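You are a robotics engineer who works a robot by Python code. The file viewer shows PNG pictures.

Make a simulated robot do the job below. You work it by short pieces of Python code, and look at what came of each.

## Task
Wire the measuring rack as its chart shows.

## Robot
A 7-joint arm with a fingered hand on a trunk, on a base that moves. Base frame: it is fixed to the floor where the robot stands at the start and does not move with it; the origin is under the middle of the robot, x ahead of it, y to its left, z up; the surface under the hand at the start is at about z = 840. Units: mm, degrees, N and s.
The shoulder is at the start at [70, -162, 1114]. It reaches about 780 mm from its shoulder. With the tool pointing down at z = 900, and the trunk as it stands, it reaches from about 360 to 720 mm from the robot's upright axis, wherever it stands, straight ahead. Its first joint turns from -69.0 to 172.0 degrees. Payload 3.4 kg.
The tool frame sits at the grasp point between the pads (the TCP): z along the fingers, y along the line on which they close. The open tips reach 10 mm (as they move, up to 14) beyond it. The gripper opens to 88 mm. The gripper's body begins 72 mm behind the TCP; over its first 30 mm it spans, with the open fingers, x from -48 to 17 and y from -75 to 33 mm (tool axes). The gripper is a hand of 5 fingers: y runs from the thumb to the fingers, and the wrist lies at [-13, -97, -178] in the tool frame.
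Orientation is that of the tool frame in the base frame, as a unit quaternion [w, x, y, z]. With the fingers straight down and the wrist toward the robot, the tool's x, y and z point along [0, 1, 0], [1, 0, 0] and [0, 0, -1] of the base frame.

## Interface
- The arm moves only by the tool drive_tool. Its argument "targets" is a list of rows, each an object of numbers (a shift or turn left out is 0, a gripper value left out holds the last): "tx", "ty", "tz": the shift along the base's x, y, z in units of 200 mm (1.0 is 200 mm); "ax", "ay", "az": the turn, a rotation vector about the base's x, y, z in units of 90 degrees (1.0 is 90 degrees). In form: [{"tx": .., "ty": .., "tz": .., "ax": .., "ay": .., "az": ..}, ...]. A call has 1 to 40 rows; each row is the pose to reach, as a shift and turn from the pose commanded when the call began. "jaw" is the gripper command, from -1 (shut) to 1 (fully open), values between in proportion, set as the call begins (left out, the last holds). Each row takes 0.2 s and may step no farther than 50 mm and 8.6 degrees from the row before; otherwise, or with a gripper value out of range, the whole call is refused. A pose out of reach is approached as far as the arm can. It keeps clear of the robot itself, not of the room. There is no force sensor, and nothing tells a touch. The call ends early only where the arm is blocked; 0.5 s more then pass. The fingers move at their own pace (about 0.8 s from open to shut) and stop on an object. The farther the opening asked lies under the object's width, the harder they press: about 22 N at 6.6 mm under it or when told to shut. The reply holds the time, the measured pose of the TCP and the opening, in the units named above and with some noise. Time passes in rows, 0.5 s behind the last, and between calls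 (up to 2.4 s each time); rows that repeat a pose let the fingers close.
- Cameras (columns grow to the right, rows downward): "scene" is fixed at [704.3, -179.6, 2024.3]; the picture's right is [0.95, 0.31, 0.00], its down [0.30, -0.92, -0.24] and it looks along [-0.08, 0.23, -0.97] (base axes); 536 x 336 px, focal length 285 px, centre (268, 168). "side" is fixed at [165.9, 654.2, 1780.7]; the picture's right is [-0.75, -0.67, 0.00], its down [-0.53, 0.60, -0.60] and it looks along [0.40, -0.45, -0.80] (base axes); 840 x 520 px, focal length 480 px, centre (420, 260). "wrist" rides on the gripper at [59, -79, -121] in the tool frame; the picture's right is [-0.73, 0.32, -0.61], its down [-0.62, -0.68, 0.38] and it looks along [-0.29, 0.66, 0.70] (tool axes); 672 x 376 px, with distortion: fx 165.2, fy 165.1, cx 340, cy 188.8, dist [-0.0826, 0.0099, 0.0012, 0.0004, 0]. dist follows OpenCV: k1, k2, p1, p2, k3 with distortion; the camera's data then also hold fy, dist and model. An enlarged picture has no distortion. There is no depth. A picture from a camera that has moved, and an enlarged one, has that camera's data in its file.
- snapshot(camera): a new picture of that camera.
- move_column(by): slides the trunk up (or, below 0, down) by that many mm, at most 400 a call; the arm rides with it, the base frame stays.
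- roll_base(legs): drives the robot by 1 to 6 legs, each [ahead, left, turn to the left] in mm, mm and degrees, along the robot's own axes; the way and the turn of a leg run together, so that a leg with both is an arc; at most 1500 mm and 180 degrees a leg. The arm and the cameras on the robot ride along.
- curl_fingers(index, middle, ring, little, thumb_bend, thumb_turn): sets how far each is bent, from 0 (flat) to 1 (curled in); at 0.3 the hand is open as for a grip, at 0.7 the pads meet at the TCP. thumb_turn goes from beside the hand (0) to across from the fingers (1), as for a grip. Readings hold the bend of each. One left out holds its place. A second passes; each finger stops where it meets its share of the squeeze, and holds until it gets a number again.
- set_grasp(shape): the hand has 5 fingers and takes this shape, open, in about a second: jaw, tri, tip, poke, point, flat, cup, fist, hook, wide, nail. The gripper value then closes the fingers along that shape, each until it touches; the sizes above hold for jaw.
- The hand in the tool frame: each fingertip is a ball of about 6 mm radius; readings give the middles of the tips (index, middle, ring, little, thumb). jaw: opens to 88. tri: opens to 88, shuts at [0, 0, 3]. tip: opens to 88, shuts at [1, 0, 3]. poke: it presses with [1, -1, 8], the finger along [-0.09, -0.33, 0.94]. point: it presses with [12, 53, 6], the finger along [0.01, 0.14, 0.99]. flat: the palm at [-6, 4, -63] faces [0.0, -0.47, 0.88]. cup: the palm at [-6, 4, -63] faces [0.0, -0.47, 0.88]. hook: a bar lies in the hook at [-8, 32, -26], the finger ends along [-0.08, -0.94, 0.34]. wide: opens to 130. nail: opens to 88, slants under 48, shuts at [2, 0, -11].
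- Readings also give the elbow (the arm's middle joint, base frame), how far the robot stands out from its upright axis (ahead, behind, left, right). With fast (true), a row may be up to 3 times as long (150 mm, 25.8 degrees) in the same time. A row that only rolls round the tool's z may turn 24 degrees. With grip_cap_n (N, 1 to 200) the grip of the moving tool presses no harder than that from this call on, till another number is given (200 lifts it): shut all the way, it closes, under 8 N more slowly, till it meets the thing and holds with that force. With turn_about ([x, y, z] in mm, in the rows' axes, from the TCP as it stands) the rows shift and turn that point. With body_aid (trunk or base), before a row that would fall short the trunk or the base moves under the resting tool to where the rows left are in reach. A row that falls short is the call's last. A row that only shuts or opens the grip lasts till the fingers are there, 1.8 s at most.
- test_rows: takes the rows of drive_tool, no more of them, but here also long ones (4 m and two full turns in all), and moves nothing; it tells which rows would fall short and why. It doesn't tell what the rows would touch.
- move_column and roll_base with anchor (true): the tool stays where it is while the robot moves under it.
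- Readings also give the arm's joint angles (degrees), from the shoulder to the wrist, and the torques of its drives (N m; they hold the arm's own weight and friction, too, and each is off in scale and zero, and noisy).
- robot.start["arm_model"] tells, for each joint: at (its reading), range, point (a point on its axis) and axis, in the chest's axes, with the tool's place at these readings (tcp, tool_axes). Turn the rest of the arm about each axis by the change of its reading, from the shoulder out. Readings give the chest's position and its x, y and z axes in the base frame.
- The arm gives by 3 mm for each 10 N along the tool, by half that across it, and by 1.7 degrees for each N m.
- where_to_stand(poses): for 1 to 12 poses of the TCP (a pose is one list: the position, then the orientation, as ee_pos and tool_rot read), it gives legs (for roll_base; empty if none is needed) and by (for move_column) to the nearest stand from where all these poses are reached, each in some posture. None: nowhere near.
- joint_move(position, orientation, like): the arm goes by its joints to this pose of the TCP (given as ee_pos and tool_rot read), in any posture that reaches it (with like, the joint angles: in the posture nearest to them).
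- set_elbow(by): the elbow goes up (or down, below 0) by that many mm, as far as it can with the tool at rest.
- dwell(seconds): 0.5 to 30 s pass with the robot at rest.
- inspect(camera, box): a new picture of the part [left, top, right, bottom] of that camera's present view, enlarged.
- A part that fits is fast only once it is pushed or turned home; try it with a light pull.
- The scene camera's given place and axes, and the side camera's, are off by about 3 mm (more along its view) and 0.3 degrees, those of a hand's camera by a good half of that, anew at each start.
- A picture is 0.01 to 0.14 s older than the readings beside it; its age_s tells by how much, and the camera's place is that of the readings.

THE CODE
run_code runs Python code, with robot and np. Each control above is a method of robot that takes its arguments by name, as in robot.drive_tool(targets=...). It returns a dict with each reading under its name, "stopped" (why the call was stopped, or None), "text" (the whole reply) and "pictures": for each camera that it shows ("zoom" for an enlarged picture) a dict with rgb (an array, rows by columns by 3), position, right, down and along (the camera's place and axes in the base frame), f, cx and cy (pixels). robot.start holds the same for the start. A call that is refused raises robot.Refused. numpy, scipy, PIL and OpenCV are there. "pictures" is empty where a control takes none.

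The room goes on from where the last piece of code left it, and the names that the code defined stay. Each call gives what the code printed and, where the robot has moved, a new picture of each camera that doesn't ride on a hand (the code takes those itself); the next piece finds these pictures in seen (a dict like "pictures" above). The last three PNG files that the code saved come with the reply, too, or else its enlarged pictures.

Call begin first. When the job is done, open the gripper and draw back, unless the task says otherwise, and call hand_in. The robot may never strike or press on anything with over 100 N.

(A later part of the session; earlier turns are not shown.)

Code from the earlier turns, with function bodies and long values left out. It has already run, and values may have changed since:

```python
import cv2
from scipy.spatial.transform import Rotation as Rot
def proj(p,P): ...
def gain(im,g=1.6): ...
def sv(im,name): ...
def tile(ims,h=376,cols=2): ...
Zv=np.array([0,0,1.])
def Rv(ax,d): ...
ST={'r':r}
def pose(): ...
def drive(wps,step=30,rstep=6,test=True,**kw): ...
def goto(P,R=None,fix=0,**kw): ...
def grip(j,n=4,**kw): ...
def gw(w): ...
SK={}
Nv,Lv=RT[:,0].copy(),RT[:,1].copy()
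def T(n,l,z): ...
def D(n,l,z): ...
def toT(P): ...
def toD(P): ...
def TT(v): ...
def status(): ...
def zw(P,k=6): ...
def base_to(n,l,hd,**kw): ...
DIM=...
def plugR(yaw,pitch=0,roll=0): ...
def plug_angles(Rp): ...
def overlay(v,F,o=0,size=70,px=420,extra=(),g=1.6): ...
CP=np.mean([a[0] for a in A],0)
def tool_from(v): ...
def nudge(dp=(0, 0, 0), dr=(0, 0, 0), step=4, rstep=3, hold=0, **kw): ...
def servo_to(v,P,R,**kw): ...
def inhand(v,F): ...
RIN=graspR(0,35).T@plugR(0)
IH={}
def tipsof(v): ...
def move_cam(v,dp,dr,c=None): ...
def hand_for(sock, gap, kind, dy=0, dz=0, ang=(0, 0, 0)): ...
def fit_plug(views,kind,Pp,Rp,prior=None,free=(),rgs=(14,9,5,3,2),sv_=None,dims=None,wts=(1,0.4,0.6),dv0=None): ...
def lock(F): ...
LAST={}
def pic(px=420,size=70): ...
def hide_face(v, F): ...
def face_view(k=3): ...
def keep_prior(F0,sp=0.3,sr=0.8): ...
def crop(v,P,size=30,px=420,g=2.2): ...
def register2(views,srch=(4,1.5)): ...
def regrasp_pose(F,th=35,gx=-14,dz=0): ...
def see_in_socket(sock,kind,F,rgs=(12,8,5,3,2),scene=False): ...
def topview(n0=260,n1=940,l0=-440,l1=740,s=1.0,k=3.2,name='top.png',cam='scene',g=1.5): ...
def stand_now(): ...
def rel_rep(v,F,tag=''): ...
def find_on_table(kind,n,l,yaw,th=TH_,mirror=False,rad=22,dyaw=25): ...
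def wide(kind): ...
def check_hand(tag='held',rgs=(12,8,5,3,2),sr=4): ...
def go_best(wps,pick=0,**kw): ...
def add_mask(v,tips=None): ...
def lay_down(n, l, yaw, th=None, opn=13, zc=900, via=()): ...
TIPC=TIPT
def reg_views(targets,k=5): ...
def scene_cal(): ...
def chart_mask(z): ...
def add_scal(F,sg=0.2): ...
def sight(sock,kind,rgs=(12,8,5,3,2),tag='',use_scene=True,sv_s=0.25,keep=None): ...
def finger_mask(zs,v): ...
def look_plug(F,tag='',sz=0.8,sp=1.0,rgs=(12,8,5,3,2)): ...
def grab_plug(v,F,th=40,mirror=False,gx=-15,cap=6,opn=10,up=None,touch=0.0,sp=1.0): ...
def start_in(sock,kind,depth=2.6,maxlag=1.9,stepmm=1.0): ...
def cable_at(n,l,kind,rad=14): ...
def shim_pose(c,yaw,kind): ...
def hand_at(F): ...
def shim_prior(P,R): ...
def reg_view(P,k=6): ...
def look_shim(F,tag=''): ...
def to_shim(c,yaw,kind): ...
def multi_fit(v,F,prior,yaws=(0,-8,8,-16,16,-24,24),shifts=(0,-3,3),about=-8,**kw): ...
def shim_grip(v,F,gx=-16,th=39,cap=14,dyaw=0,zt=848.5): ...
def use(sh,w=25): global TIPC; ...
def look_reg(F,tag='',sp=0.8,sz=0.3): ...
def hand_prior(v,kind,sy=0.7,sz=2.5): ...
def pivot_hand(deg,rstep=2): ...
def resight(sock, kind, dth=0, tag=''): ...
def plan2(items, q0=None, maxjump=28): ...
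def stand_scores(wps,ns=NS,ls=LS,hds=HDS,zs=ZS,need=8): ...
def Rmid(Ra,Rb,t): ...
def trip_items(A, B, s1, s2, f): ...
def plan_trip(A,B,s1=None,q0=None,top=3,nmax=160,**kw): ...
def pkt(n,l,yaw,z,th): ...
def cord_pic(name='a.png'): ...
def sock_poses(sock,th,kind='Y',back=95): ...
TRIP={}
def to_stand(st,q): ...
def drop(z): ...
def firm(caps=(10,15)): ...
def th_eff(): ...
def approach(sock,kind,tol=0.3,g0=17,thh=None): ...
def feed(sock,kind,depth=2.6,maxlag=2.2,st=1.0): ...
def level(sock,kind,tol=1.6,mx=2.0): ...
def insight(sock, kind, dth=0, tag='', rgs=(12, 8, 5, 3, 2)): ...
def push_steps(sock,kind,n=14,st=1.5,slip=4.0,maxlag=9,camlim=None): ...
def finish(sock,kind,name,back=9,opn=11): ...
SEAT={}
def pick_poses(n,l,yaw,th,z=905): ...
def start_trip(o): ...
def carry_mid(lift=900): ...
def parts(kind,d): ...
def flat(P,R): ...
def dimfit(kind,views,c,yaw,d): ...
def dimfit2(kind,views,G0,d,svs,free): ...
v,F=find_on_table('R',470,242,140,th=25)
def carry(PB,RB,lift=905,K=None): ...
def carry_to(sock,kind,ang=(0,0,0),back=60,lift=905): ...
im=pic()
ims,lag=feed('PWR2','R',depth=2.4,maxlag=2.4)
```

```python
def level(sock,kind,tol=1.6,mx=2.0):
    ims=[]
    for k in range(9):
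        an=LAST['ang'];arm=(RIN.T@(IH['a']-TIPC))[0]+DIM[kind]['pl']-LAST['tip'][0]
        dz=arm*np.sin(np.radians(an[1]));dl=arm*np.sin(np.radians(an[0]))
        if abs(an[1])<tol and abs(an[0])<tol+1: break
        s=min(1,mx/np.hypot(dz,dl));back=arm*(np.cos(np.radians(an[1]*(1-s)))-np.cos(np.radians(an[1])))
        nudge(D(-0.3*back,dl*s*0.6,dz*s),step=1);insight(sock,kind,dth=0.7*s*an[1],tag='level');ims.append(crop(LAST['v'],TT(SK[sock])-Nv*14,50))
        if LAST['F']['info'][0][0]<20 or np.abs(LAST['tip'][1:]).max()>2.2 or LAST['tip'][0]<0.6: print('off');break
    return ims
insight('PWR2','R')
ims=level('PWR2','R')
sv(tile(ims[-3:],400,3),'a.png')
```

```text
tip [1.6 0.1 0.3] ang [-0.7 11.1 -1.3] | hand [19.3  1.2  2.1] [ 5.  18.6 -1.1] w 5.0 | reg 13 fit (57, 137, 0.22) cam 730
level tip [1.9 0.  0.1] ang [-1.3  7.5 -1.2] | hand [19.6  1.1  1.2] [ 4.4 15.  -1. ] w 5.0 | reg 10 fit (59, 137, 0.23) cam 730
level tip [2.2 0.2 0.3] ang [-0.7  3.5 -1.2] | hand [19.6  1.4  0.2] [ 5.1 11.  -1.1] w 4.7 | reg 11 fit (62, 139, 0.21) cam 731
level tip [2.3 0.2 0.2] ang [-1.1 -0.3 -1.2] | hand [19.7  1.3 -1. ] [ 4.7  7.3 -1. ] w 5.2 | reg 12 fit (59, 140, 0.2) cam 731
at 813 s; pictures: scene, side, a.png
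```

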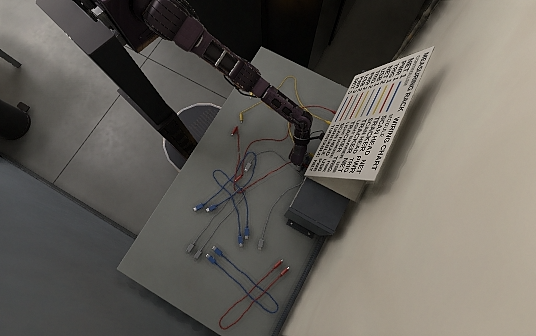

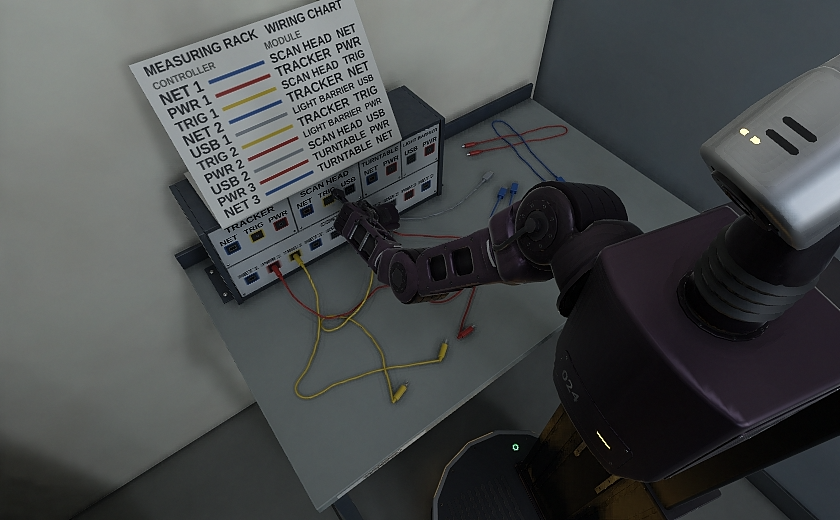

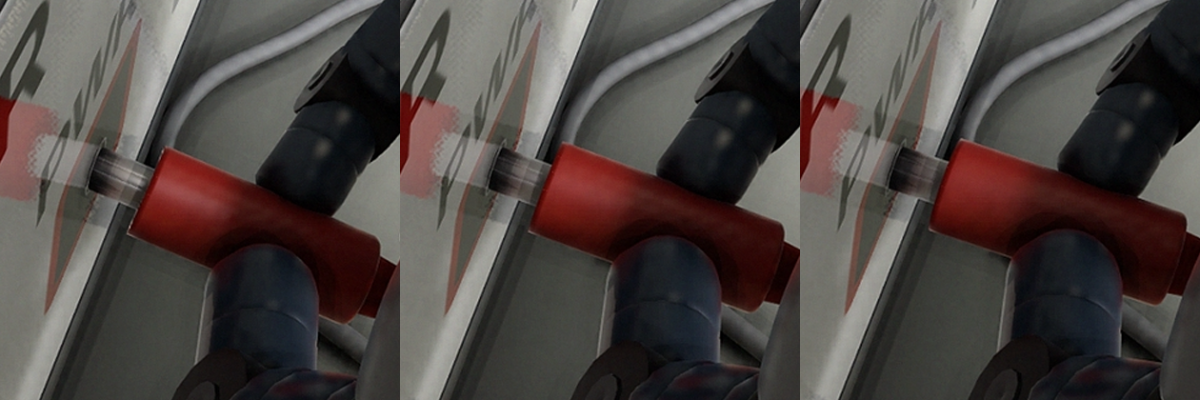

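```python
def make_room(sock,kind,lim=733):
    for k in range(5):
        p,R=tool_from(LAST['v']);end=toT(p+R@CP)[0]+DIM[kind]['pl']-LAST['tip'][0]+3
        if end<=lim: break
        a=float(min(3,max(1.5,(end-lim)/2.1)));pivot_hand(a);insight(sock,kind,dth=0.7*a,tag='pivot')
make_room('PWR2','R')
ims=push_steps('PWR2','R');sv(tile(ims[-2:]+pic(),400,3),'a.png')
```

```text
pivot tip [2.3 0.1 0.2] ang [-1.1 -0.9 -0.9] | hand [19.7  1.4 -2. ] [ 4.7  3.4 -1. ] w 5.2 | reg 16 fit (60, 139, 0.21) cam 724
pivot tip [ 2.5 -0.1  0. ] ang [ 2.4 -0.9 -1.2] | hand [19.6  1.9 -3.2] [ 8.1  1.9 -1.1] w 4.3 | reg 15 fit (67, 140, 0.22) cam 721
+1.5 tip [2.6 0.1 0.2] ang [ 4.   0.2 -1.1] | hand [19.2  2.  -3.5] [ 9.8  3.1 -1.1] w 3.7 | reg 16 fit (59, 141, 0.17) cam 721
+3.0 tip [3.  0.2 0.2] ang [ 4.   0.9 -1.1] | hand [18.6  1.9 -3.8] [ 9.8  3.7 -1.1] w 3.6 | reg 16 fit (57, 141, 0.14) cam 722
+4.5 tip [3.5 0.2 0.2] ang [ 2.2  1.4 -1.1] | hand [17.5  1.2 -3.9] [ 8.   4.2 -1. ] w 3.7 | reg 15 fit (57, 141, 0.17) cam 724
+6.0 tip [3.6 0.2 0.2] ang [ 1.2  1.7 -1. ] | hand [17.3  0.9 -4.1] [ 7.   4.5 -0.8] w 4.5 | reg 14 fit (48, 140, 0.16) cam 724
+7.5 tip [4.6 0.3 0.2] ang [ 1.4  1.4 -0.9] | hand [17.1  0.9 -3.9] [ 7.3  4.3 -0.8] w 5.0 | reg 15 fit (48, 140, 0.15) cam 726
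+9.0 tip [4.7 0.2 0.1] ang [ 0.7 -0.7 -0.9] | hand [16.3  1.1 -3.8] [ 6.6  2.2 -0.8] w 5.0 | reg 14 fit (45, 140, 0.15) cam 727
+10.5 tip [ 9.1 -0.  -0.3] ang [ 0.2 -2.5 -1.1] | hand [17.2  1.3 -3.9] [ 6.   0.3 -0.8] w 5.1 | reg 13 fit (26, 142, 0.15) cam 730
at 820 s; pictures: scene, side, a.png
```

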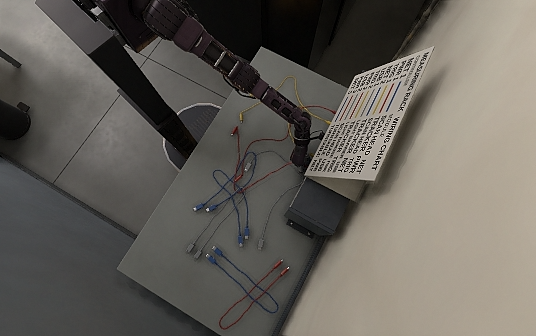

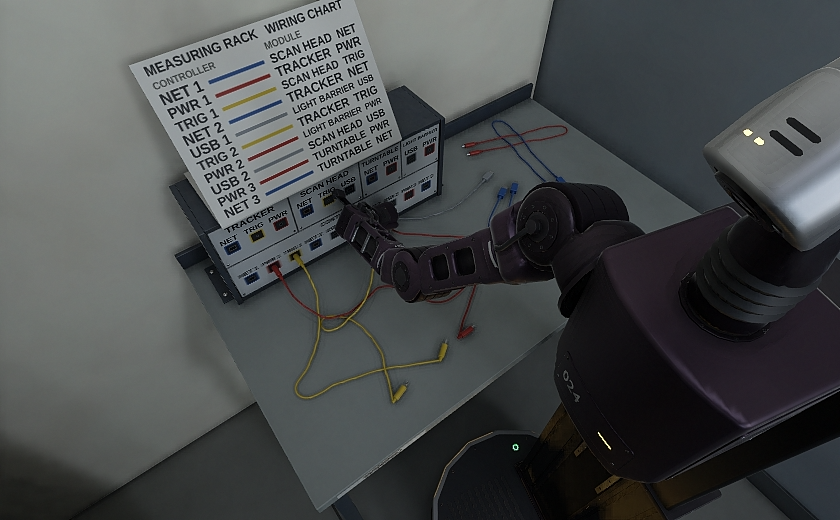

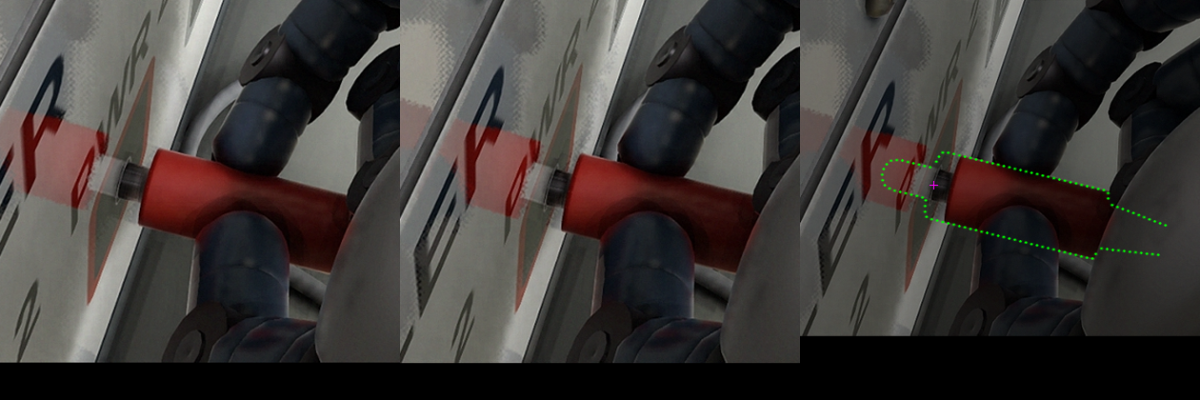

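```python
def regrip(sock,kind,F,th=33,gx=-20,dz=-0.3,back=4,opn=9,caps=(6,15)):
    nudge(D(-back,0,0),step=1.5);grip(gw(wide(kind)+opn),n=4,grip_cap_n=200)
    for k in range(2):
        v,F=see_in_socket(sock,kind,F);G,GR=regrasp_pose(F,th=th,gx=gx,dz=dz);servo_to(v,G,GR,step=2,rstep=2)
    v,F=see_in_socket(sock,kind,F);rel_rep(v,F,'open');im=[overlay(v,F,extra=tipsof(v))]
    for c in caps: grip(-1,n=6,grip_cap_n=c)
    v,F=see_in_socket(sock,kind,F);IH['a'],IH['B']=inhand(v,F);IH['a2'],IH['B2']=IH['a'],IH['B'];insight(sock,kind,tag='regrip')
    return im+pic()
F0=dict(P=TT(SK['PWR2']-[3.6,0,0]),R=plugR(0,0),d=DIM['R'],kind='R')
im=regrip('PWR2','R',F0);sv(tile(im,450),'a.png')
```

```text
PWR2: gap 3.52 ang [-1.  -0.6 -0.1] reg (13, 0.17) fit [(54, 141, 0.13)]
PWR2: gap 3.50 ang [-0.5  0.4 -0.2] reg (18, 0.17) fit [(91, 141, 0.1)]
PWR2: gap 3.49 ang [-0.2  2.1 -0.2] reg (17, 0.15) fit [(86, 141, 0.12)]
open axis from tips [20.1 -0.3 -0.8] plug [744.5 280.5 898.9] [-0.2  2.1 -0.2] dyaw 0.3 w 22.0 [(86, 141, 0.12)]
PWR2: gap 3.40 ang [-0.3  3.4 -0.1] reg (16, 0.16) fit [(56, 141, 0.18)]
regrip tip [5.7 0.1 0.3] ang [ 0.1  4.  -0.1] | hand [20.2  0.4  0.8] [ 0.7  5.8 -0.6] w 5.6 | reg 16 fit (53, 140, 0.18) cam 714
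at 829 s; pictures: scene, side, a.png
```

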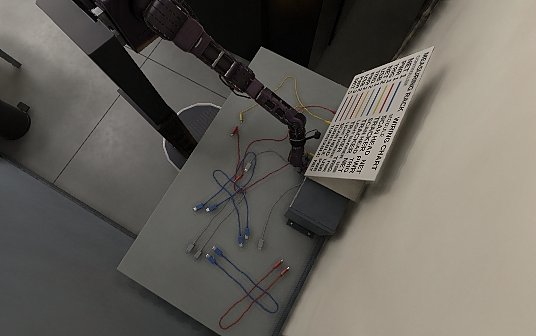

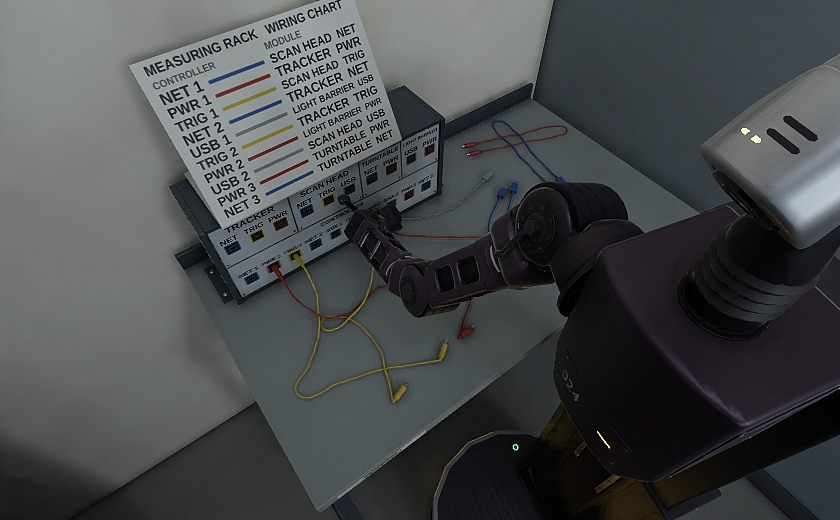

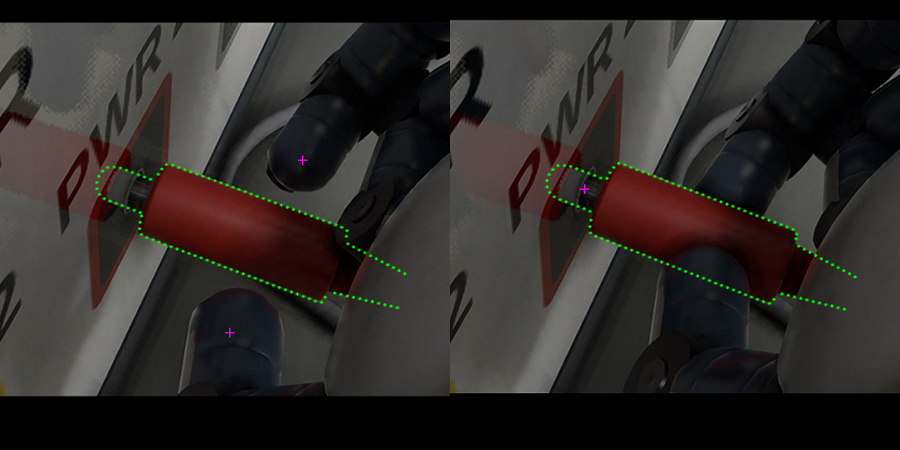

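```python
def insight(sock,kind,dth=0,tag='',rgs=(10,6,4,2),starts=(0,-1.5,1.5)):
    if dth:
        ft=np.array(ST['r']['fingertips']);C=(ft[0]+ft[4])/2
        p,R=pose();Qw=R.T@Rv(Lv,dth)@R;IH['a']=C+Qw@(IH['a']-C);IH['B']=Qw@IH['B']
    a,B=IH['a'],IH['B'];p,R=pose();d=IH.get('d') or DIM[kind];C=TT(SK[sock])
    v=zw(p+R@TIPC+R@RIN[:,0]*18,6);va=face_view(2.5);x,inf=register2([v,va]);v=add_mask(move_cam(v,x[:3],x[3:]))
    p,R=tool_from(v);F0=dict(P=p+R@a,R=R@B,d=d,kind=kind);kp=keep_prior(F0,1.5,2.5);sg=0.4 if inf[1]>=5 else 1.2
    def pri(P,Rp):
        t=((C-P)@Nv)/(Rp[:,0]@Nv);return np.r_[toD(P+Rp[:,0]*t-C)[1:]/sg,kp(P,Rp),max(0,-t)/0.15]
    vv=hide_face(v,F0);c=[fit_plug([vv],kind,F0['P']+F0['R'][:,0]*s,F0['R'],prior=pri,rgs=rgs,dims=d) for s in starts]
    F=max(c,key=lambda G:G['info'][0][0]-0.5*np.linalg.norm(G['P']-F0['P']))
    IH['a'],IH['B']=inhand(v,F);IH['a2'],IH['B2']=IH['a'],IH['B']
    tip=toT(F['P']+F['R'][:,0]*d['pl'])-SK[sock];an=plug_angles(F['R'])
    y,p_,r_=Rot.from_matrix(RIN.T@IH['B']).as_euler('ZYX',degrees=True)
    print(f"{tag} tip {tip.round(1)} ang {an.round(1)} | hand {(RIN.T@(IH['a']-TIPC)).round(1)} {np.round([y,-p_,r_],1)} w {ST['r']['grip_width']} | reg {inf[1]} fit {F['info'][0]} cam {toT(p+R@CP)[0]:.0f}")
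    LAST.update(v=v,F=F,views=[vv],tip=tip,ang=an,x=x,va=va,sock=sock,tcp=toT(p));return tip,an
ims=push_steps('PWR2','R',st=2.0);sv(tile(ims[-2:]+pic(),400,3),'a.png')
```

```text
+2.0 tip [5.7 0.1 0.3] ang [ 0.1  4.  -0. ] | hand [19.7  0.3  0.5] [ 0.7  5.8 -0.5] w 5.6 | reg 16 fit (52, 140, 0.17) cam 714
+4.0 tip [5.8 0.1 0.3] ang [ 0.8  4.  -0. ] | hand [19.   0.5  0.4] [ 1.6  5.8 -0.6] w 5.7 | reg 19 fit (50, 140, 0.12) cam 715
+6.0 tip [5.8 0.1 0.3] ang [ 0.8  3.6 -0. ] | hand [18.7  0.3  0.1] [ 1.5  5.5 -0.6] w 5.7 | reg 17 fit (51, 140, 0.19) cam 716
+8.0 tip [8.1 0.2 0.4] ang [ 1.9  2.8 -0.1] | hand [18.2  0.6 -0.2] [ 2.6  4.6 -0.7] w 5.8 | reg 16 fit (44, 140, 0.16) cam 719
+10.0 tip [8.7 0.2 0.3] ang [ 2.7  2.9 -0.1] | hand [17.9  0.6 -0.6] [ 3.5  4.8 -0.7] w 5.8 | reg 18 fit (43, 140, 0.18) cam 720
+12.0 tip [8.8 0.3 0.3] ang [ 3.   2.7 -0.1] | hand [17.5  0.6 -0.8] [ 3.8  4.7 -0.8] w 5.9 | reg 18 fit (43, 139, 0.21) cam 720
at 833 s; pictures: scene, side, a.png
```

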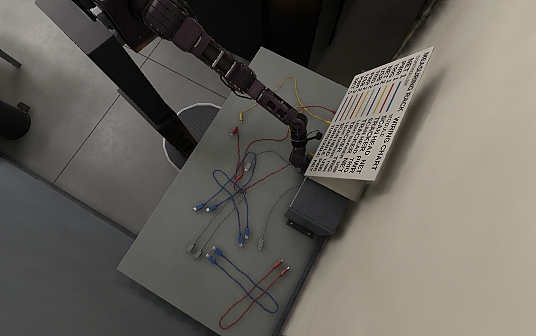

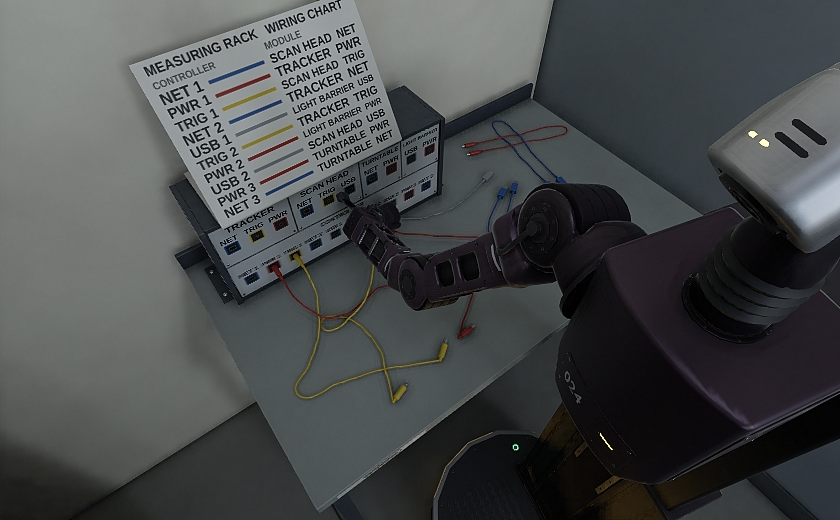

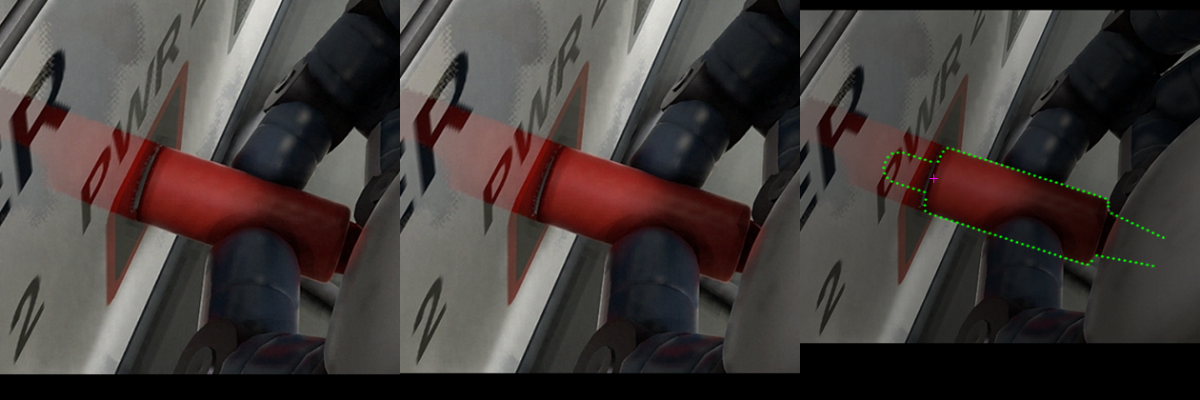

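```python
nudge(D(0,1.3,1.2),step=1);insight('PWR2','R',tag='straight')
im=[crop(LAST['v'],LAST['F']['P']-Nv*8,60)]
im+=finish('PWR2','R','R1',back=12);sv(tile(im,400,3),'a.png');status()
drive([pkt(560,300,0,1050,25)],step=25)
topview(270,930,-430,720,s=1.0,k=3.2,name='b.png')
```

```text
straight tip [8.6 0.3 0.2] ang [ 1.9  0.6 -0.1] | hand [16.5  0.2 -1.5] [ 2.8  2.6 -0.7] w 5.7 | reg 16 fit (36, 140, 0.26) cam 721
pull tip [9.  0.2 0.2] ang [ 0.  -0.3 -0.2] | hand [19.7 -0.6 -2.7] [ 0.4  1.1 -0.7] w 4.7 | reg 16 fit (43, 139, 0.27) cam 716
PWR2: gap 0.28 ang [ 0.6  0.1 -0. ] reg (38, 0.18) fit [(81, 142, 0.11)]
t 842.9 tcp [639.  281.2 964.9] grip 24.3 q [25, 0, 89, 98, -56, -59, 91] base [ 40. 300.  75.] chest 1381 elbow [ 275.  444. 1102.]
at 844 s; pictures: scene, side, a.png, b.png
```

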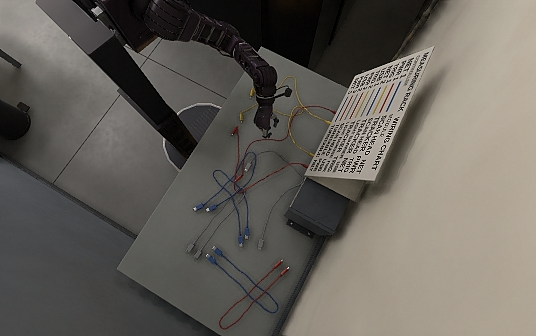

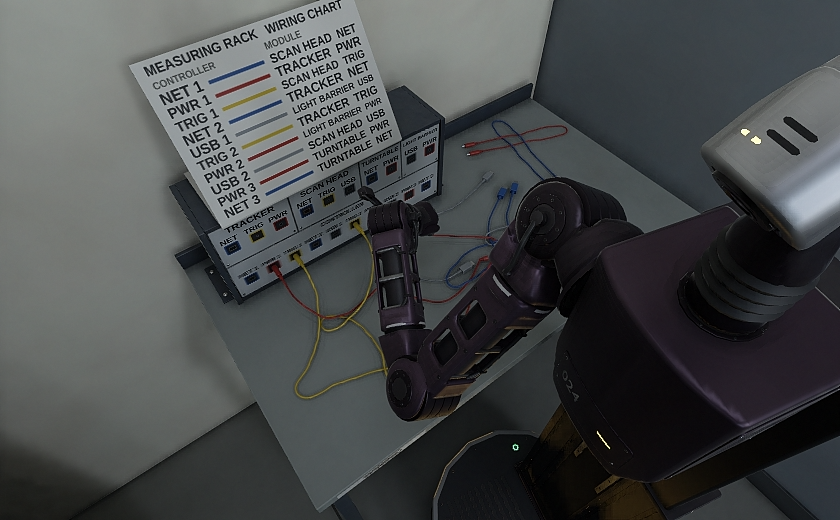

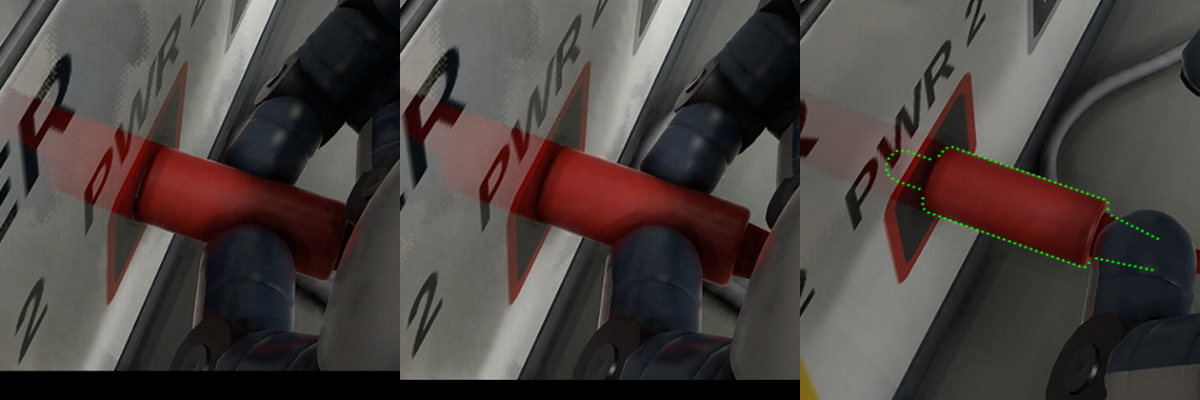

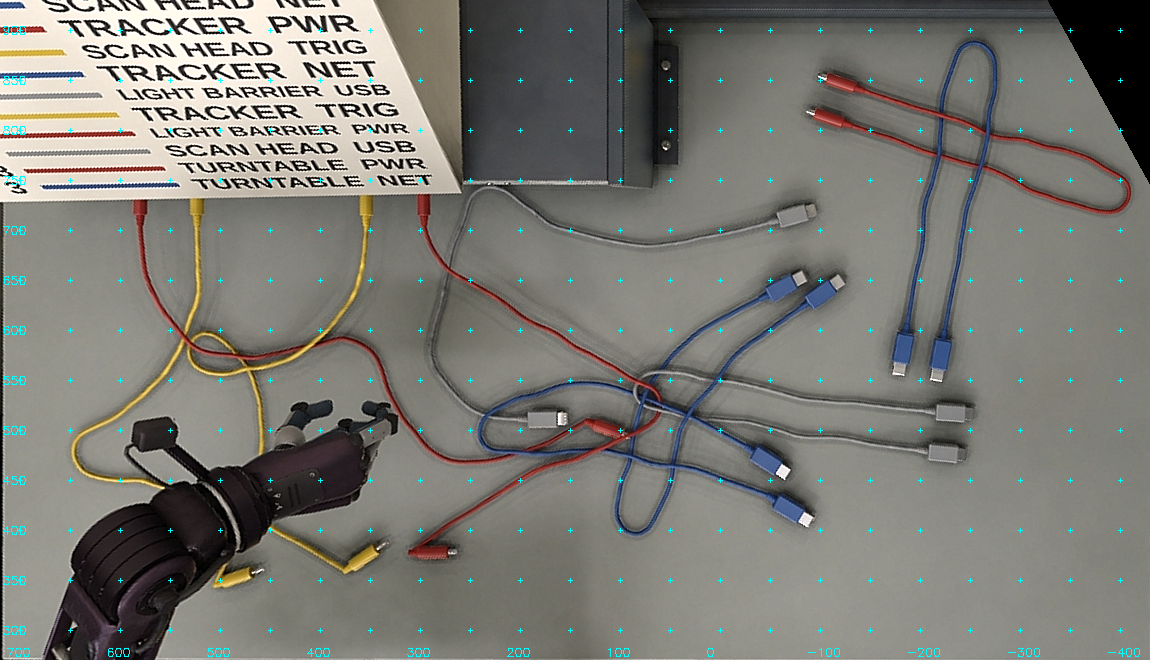

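```python
topview(380,680,-140,300,s=0.33,k=6,name='a.png',g=1.7)
drive([pkt(560,-20,0,960,25)],step=25)
v=zw(T(520,60,845),3.2);sv(cv2.resize(gain(v['rgb'],1.8),None,fx=1.6,fy=1.6,interpolation=cv2.INTER_CUBIC),'b.png');print(toD(v['right']).round(2),toD(v['down']).round(2))
```

```text
[-0.91 -0.33  0.24] [-0.41  0.68 -0.61]
at 848 s; pictures: scene, side, a.png, b.png
```

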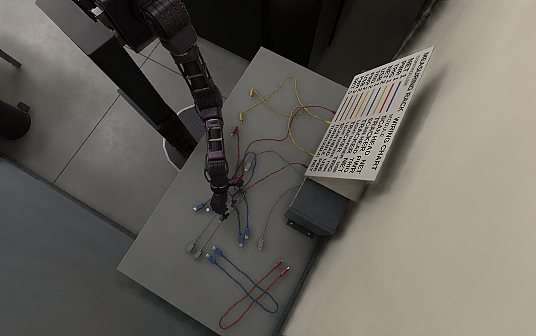

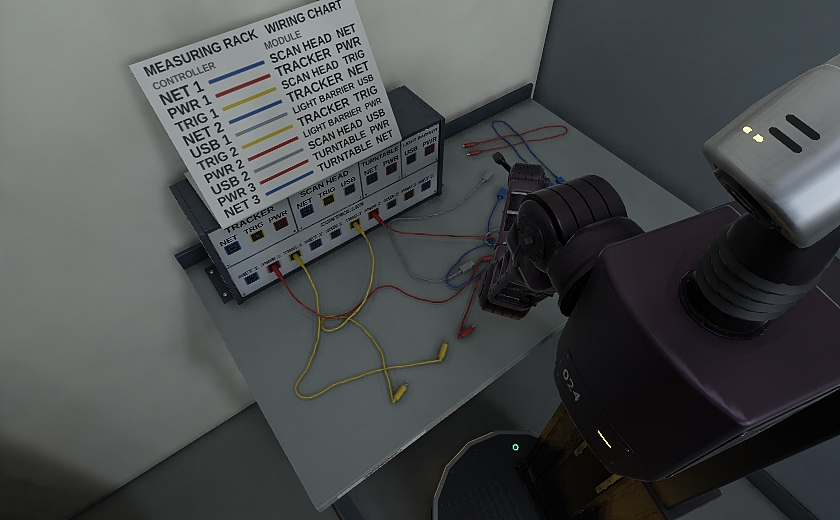

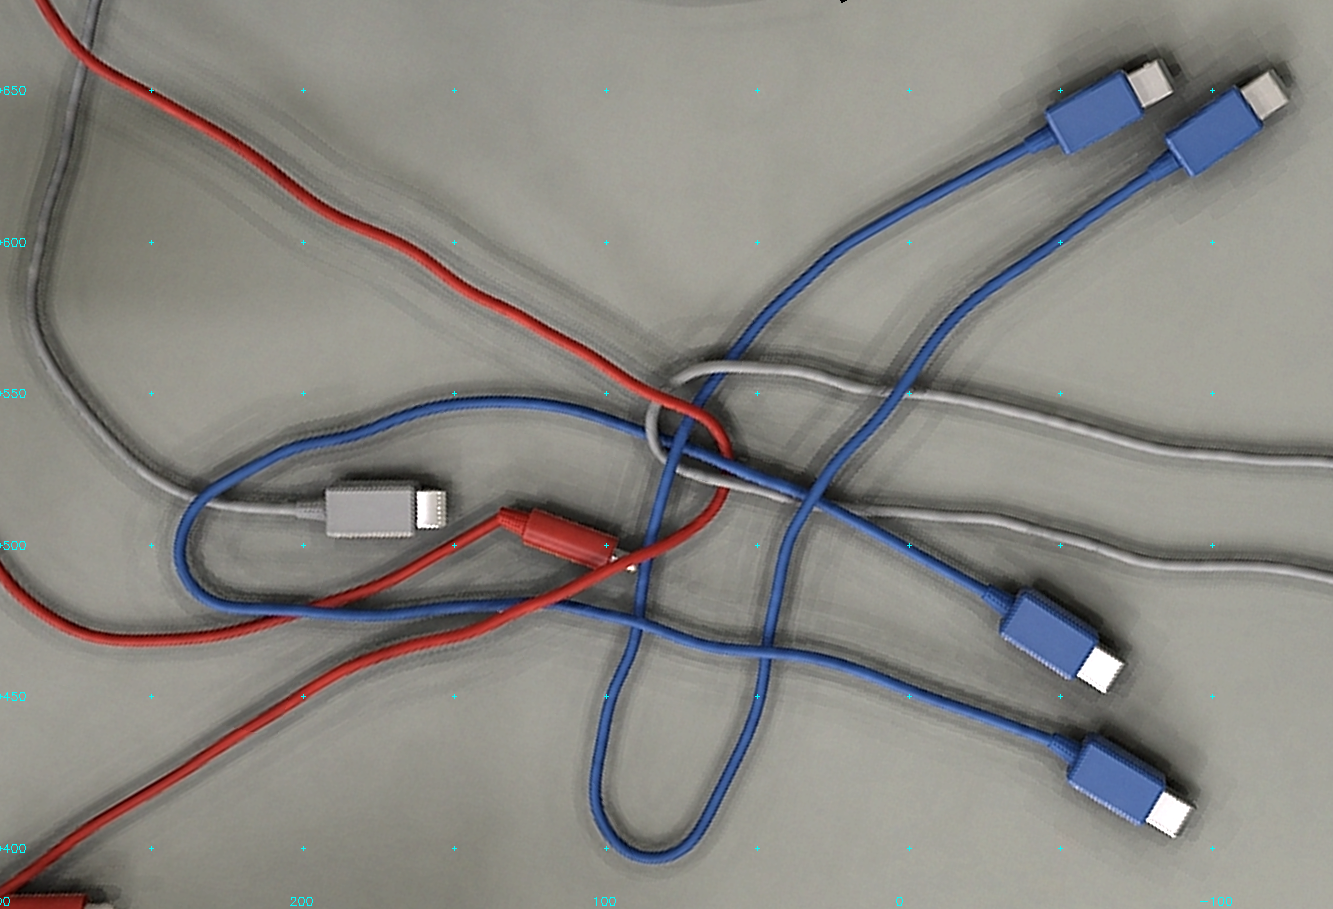

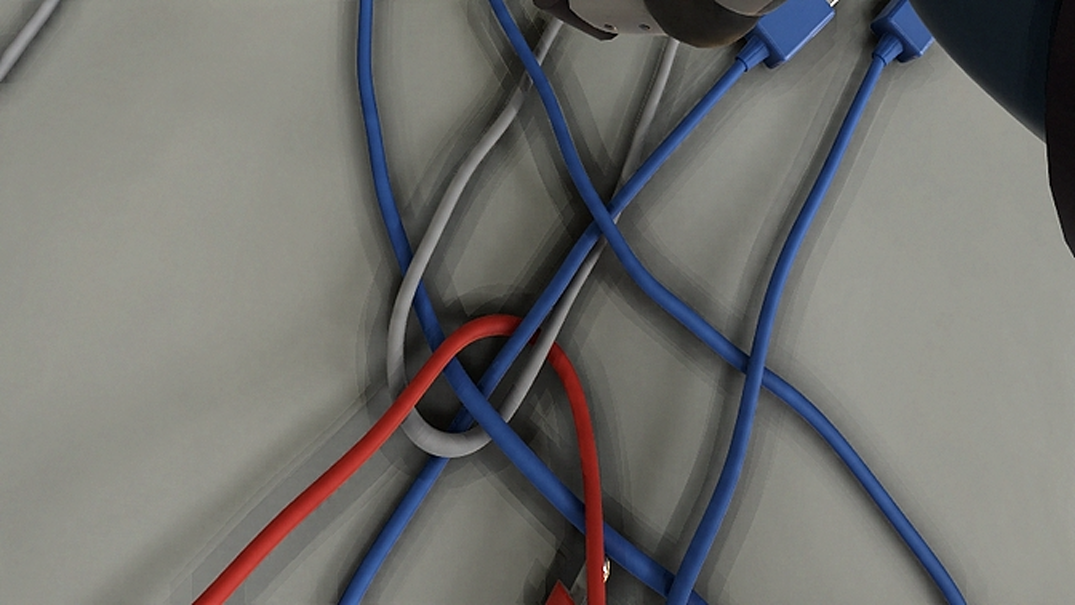

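```python
use('nail',27)
o=plan_trip(pick_poses(642,-62,-62,28),sock_poses('NET3',27),nmax=100,zs=(1200,1260,1320,1380))
start_trip(o)
v,F=find_on_table('B',642,-62,-62,th=28,rad=14,dyaw=16)
sv(overlay(v,F,extra=tipsof(v),size=90,px=500),'a.png')
```

```text
28.8 [  95   60   90 1200] [  95   60   90 1200] via [650.  26. 895.] [-31, 118, -93, 91, -9, 48, -19] [-24, 112, -60, 98, -104, 48, 30]
30.9 [  95  240   75 1200] [  95  240   75 1200] via [650.  26. 895.] [-26, 114, -99, 82, -15, 43, -29] [-17, 112, -71, 103, -128, 43, 39]
28.4 [  95  120   90 1200] [  95  120   90 1200] via [650.  26. 895.] [-24, 113, -107, 87, -5, 45, -28] [0, 111, -85, 101, -114, 47, 32]
trip [  95   60   90 1200] [  95   60   90 1200] 29
t 868.4 tcp [647.5 -69.3 973. ] grip 27.6 q [-32, 118, -94, 91, -9, 48, -19] base [92. 59. 90.] chest 1203 elbow [ 544.  190. 1304.]
found 0.83 [651.42 -74.83 846.25] [-62.5  -0.3   0.4] [(109, 174, 0.18)]
at 870 s; pictures: scene, side, a.png
```

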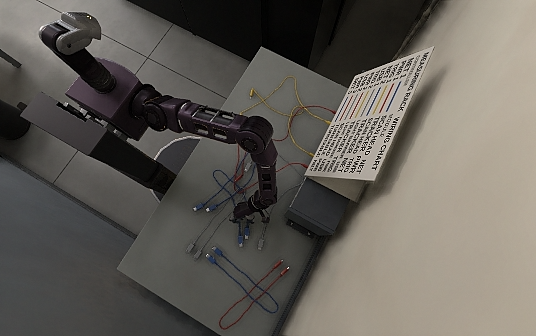

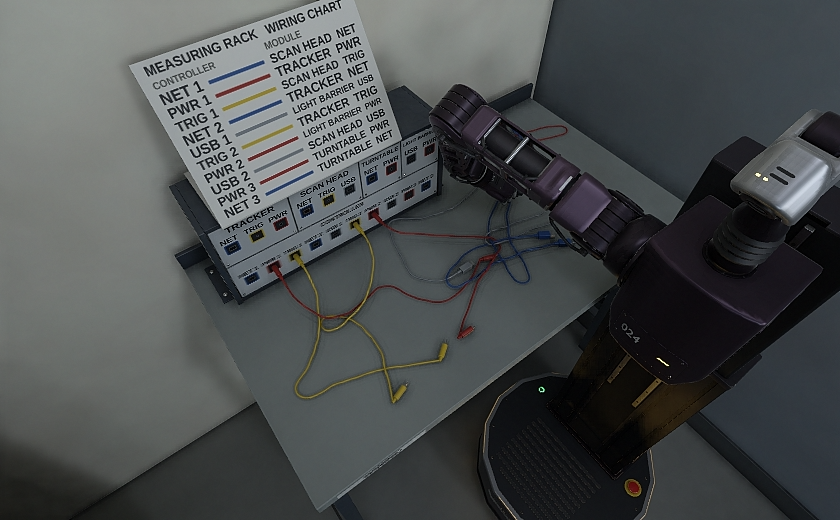

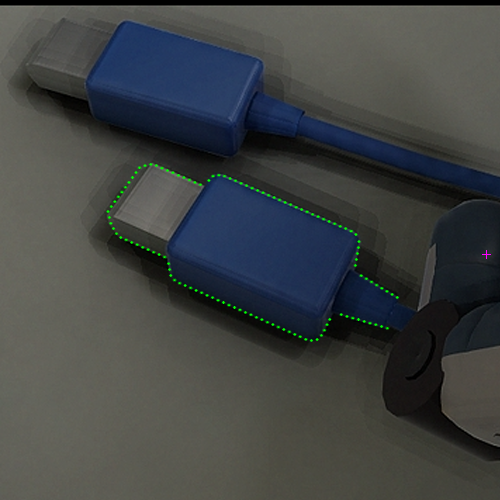

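```python
im=grab_plug(v,F,th=29,gx=-20,cap=5,opn=7,up=0.4,sp=1.0)
im.append(firm((14,)));sv(tile(im,420,3),'a.png');status();print(th_eff(),ST['r']['fingertips'])
```

```text
over axis from tips [20.1  0.7 -3.6] plug [651.5 -73.7 846.9] [-62.5   0.2  -0.1] dyaw 0.1 w 23.5 [(61, 166, 0.3)]
at axis from tips [20.5 -0.5 -1.5] plug [651.4 -74.8 846.8] [-62.5   0.4  -0.4] dyaw -0.0 w 23.8 [(58, 168, 0.4)]
shut axis from tips [20.9  0.4 -0.6] plug [651.3 -74.9 846.9] [-62.1   0.3  -0.7] dyaw 0.5 w 12.1 [(78, 167, 0.38)]
held axis from tips [21.   0.1 -1. ] plug [654.8 -74.4 857.1] [-59.1   2.2  -0.6] dyaw 3.4 w 11.4 [(67, 168, 0.34)]
cap14 axis from tips [20.9  0.4 -0.9] plug [654.3 -74.8 857. ] [-61.4   1.9  -0.9] dyaw 1.1 w 11.2 [(70, 168, 0.37)]
t 877.6 tcp [642.  -60.9 846.4] grip 11.2 q [-44, 100, -69, 80, -23, 45, 2] base [92. 59. 90.] chest 1203 elbow [ 567.  158. 1220.]
27.4116051028805 [[1.6, 10.7, -10.0], [-6.8, -1.8, -47.4], [-20.5, -4.4, -53.7], [-31.3, -3.9, -59.8], [2.1, -14.0, -11.2]]
at 878 s; pictures: scene, side, a.png
```

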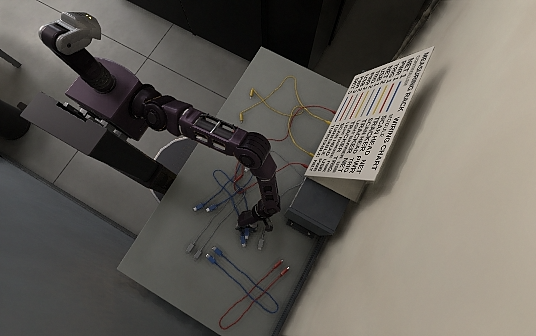

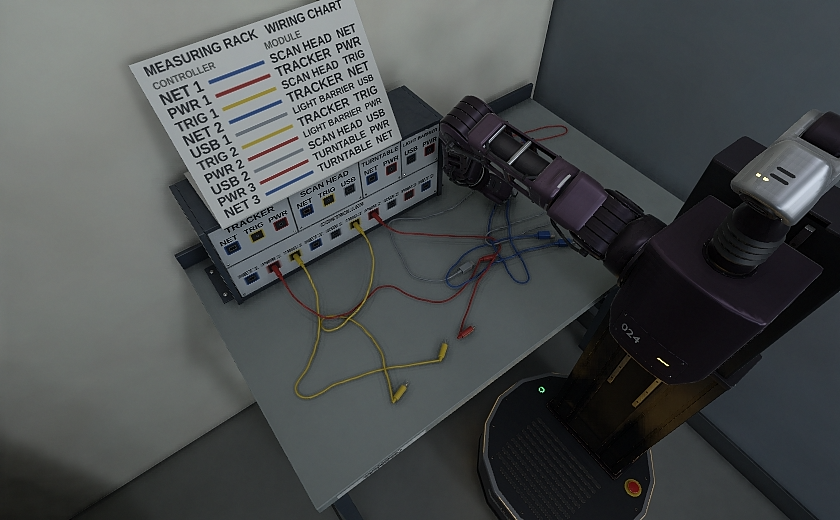

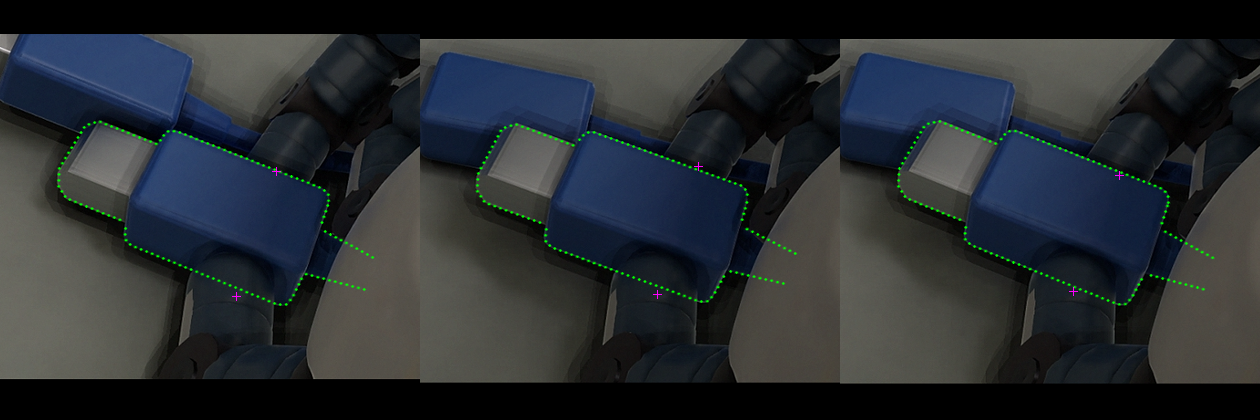

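```python
im=[carry_to('NET3','B')];status()
for s in ('TRIG2','PWR2'): im.append(add_scal(SEAT[s],0.25))
goto(*hand_for('NET3',15,'B'),step=8,rstep=3)
sight('NET3','B',sv_s=1.0);sv(tile(im[1:]+pic(),400,4),'a.png');status()
```

```text
carried axis from tips [20.6  0.2 -1. ] plug [674.5 121.3 902.5] [ 2.9 -0.8  1.8] dyaw 4.1 w 11.4 [(73, 169, 0.27)]
t 882.8 tcp [658.5 118.9 893.7] grip 11.4 q [-62, 136, -51, 116, -106, 15, 58] base [92. 59. 90.] chest 1199 elbow [ 487.  320. 1279.]
scene offset [-0.38 -0.77 -0.51] [(41, 110, 0.43)]
scene cal [ 2.    1.35 -8.31 -0.2  -0.04 -0.61] res [[-1.22, 0.31], [1.06, 0.06], [-0.03, -0.1], [-0.46, -0.04], [0.18, 0.76], [0.17, -0.19]]
scene offset [-0.4   1.28  0.01] [(43, 102, 0.28)]
scene cal [ 1.87 -0.34 -5.45 -0.19 -0.05 -0.59] res [[-0.2, -0.12], [1.33, 0.28], [-0.04, -0.1], [-0.47, -0.13], [0.13, 0.8], [0.3, -0.69], [-0.06, 0.65]]
 tip [-14.72  -2.39   0.94] ang [-1.8  1.2  7.4] | hand [20.7  1.   2.1] [2.2 7.8 7.7] w 11.1 | reg (12, 0.26) fit [(52, 166, 0.33), (75, 122, 0.13)] ds [-1.1  1.3  0.2] r 0.00
t 884.5 tcp [702.6 116.4 889.5] grip 11.1 q [-57, 128, -51, 104, -79, 24, 26] base [92. 59. 90.] chest 1200 elbow [ 513.  283. 1278.]
at 885 s; pictures: scene, side, a.png
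```

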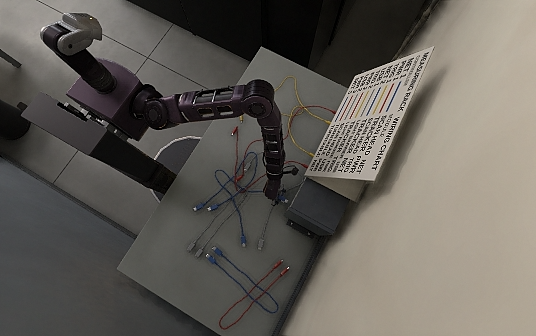

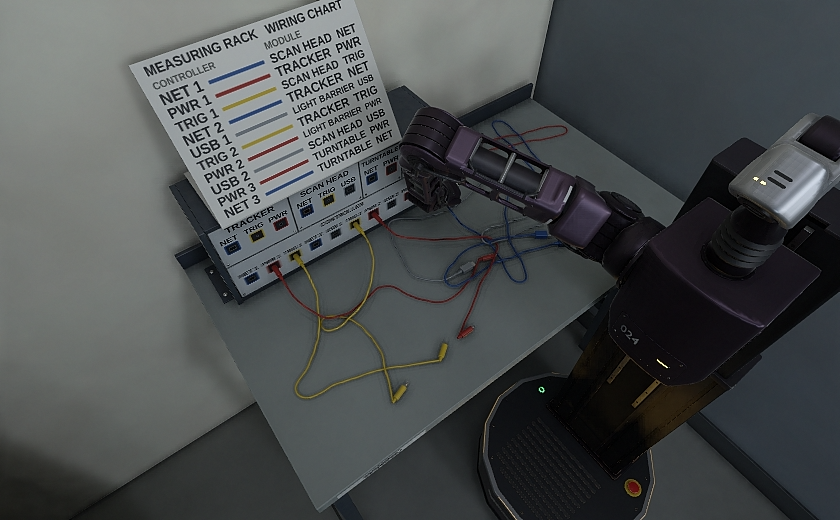

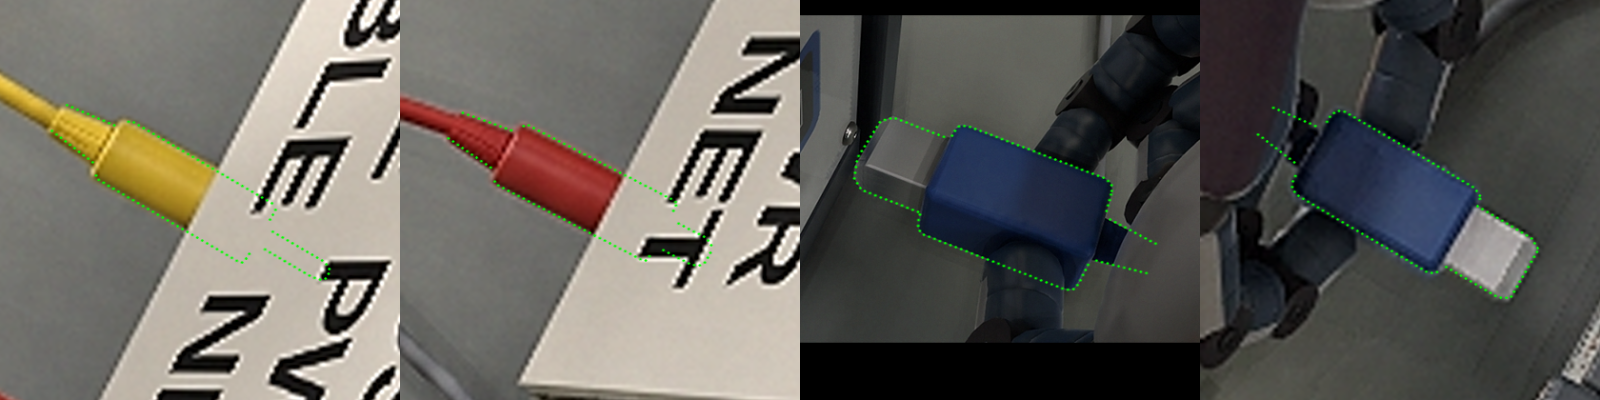

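```python
v=LAST['views'][0];F=LAST['F']
sv(np.hstack([crop(v,F['P']-F['R'][:,0]*8,56,700,3.0),overlay(v,F,size=56,px=700,g=3.0)]),'a.png')
c=proj(v,F['P']-F['R'][:,0]*8).astype(int);print(v['rgb'][c[1],c[0]],v['rgb'][c[1]+35,c[0]-25],v['rgb'][c[1]+70,c[0]-50],v['rgb'].shape)
```

```text
[26 36 57] [11 17 32] [34 35 32] (378, 672, 3)
at 885 s; pictures: a.png
```

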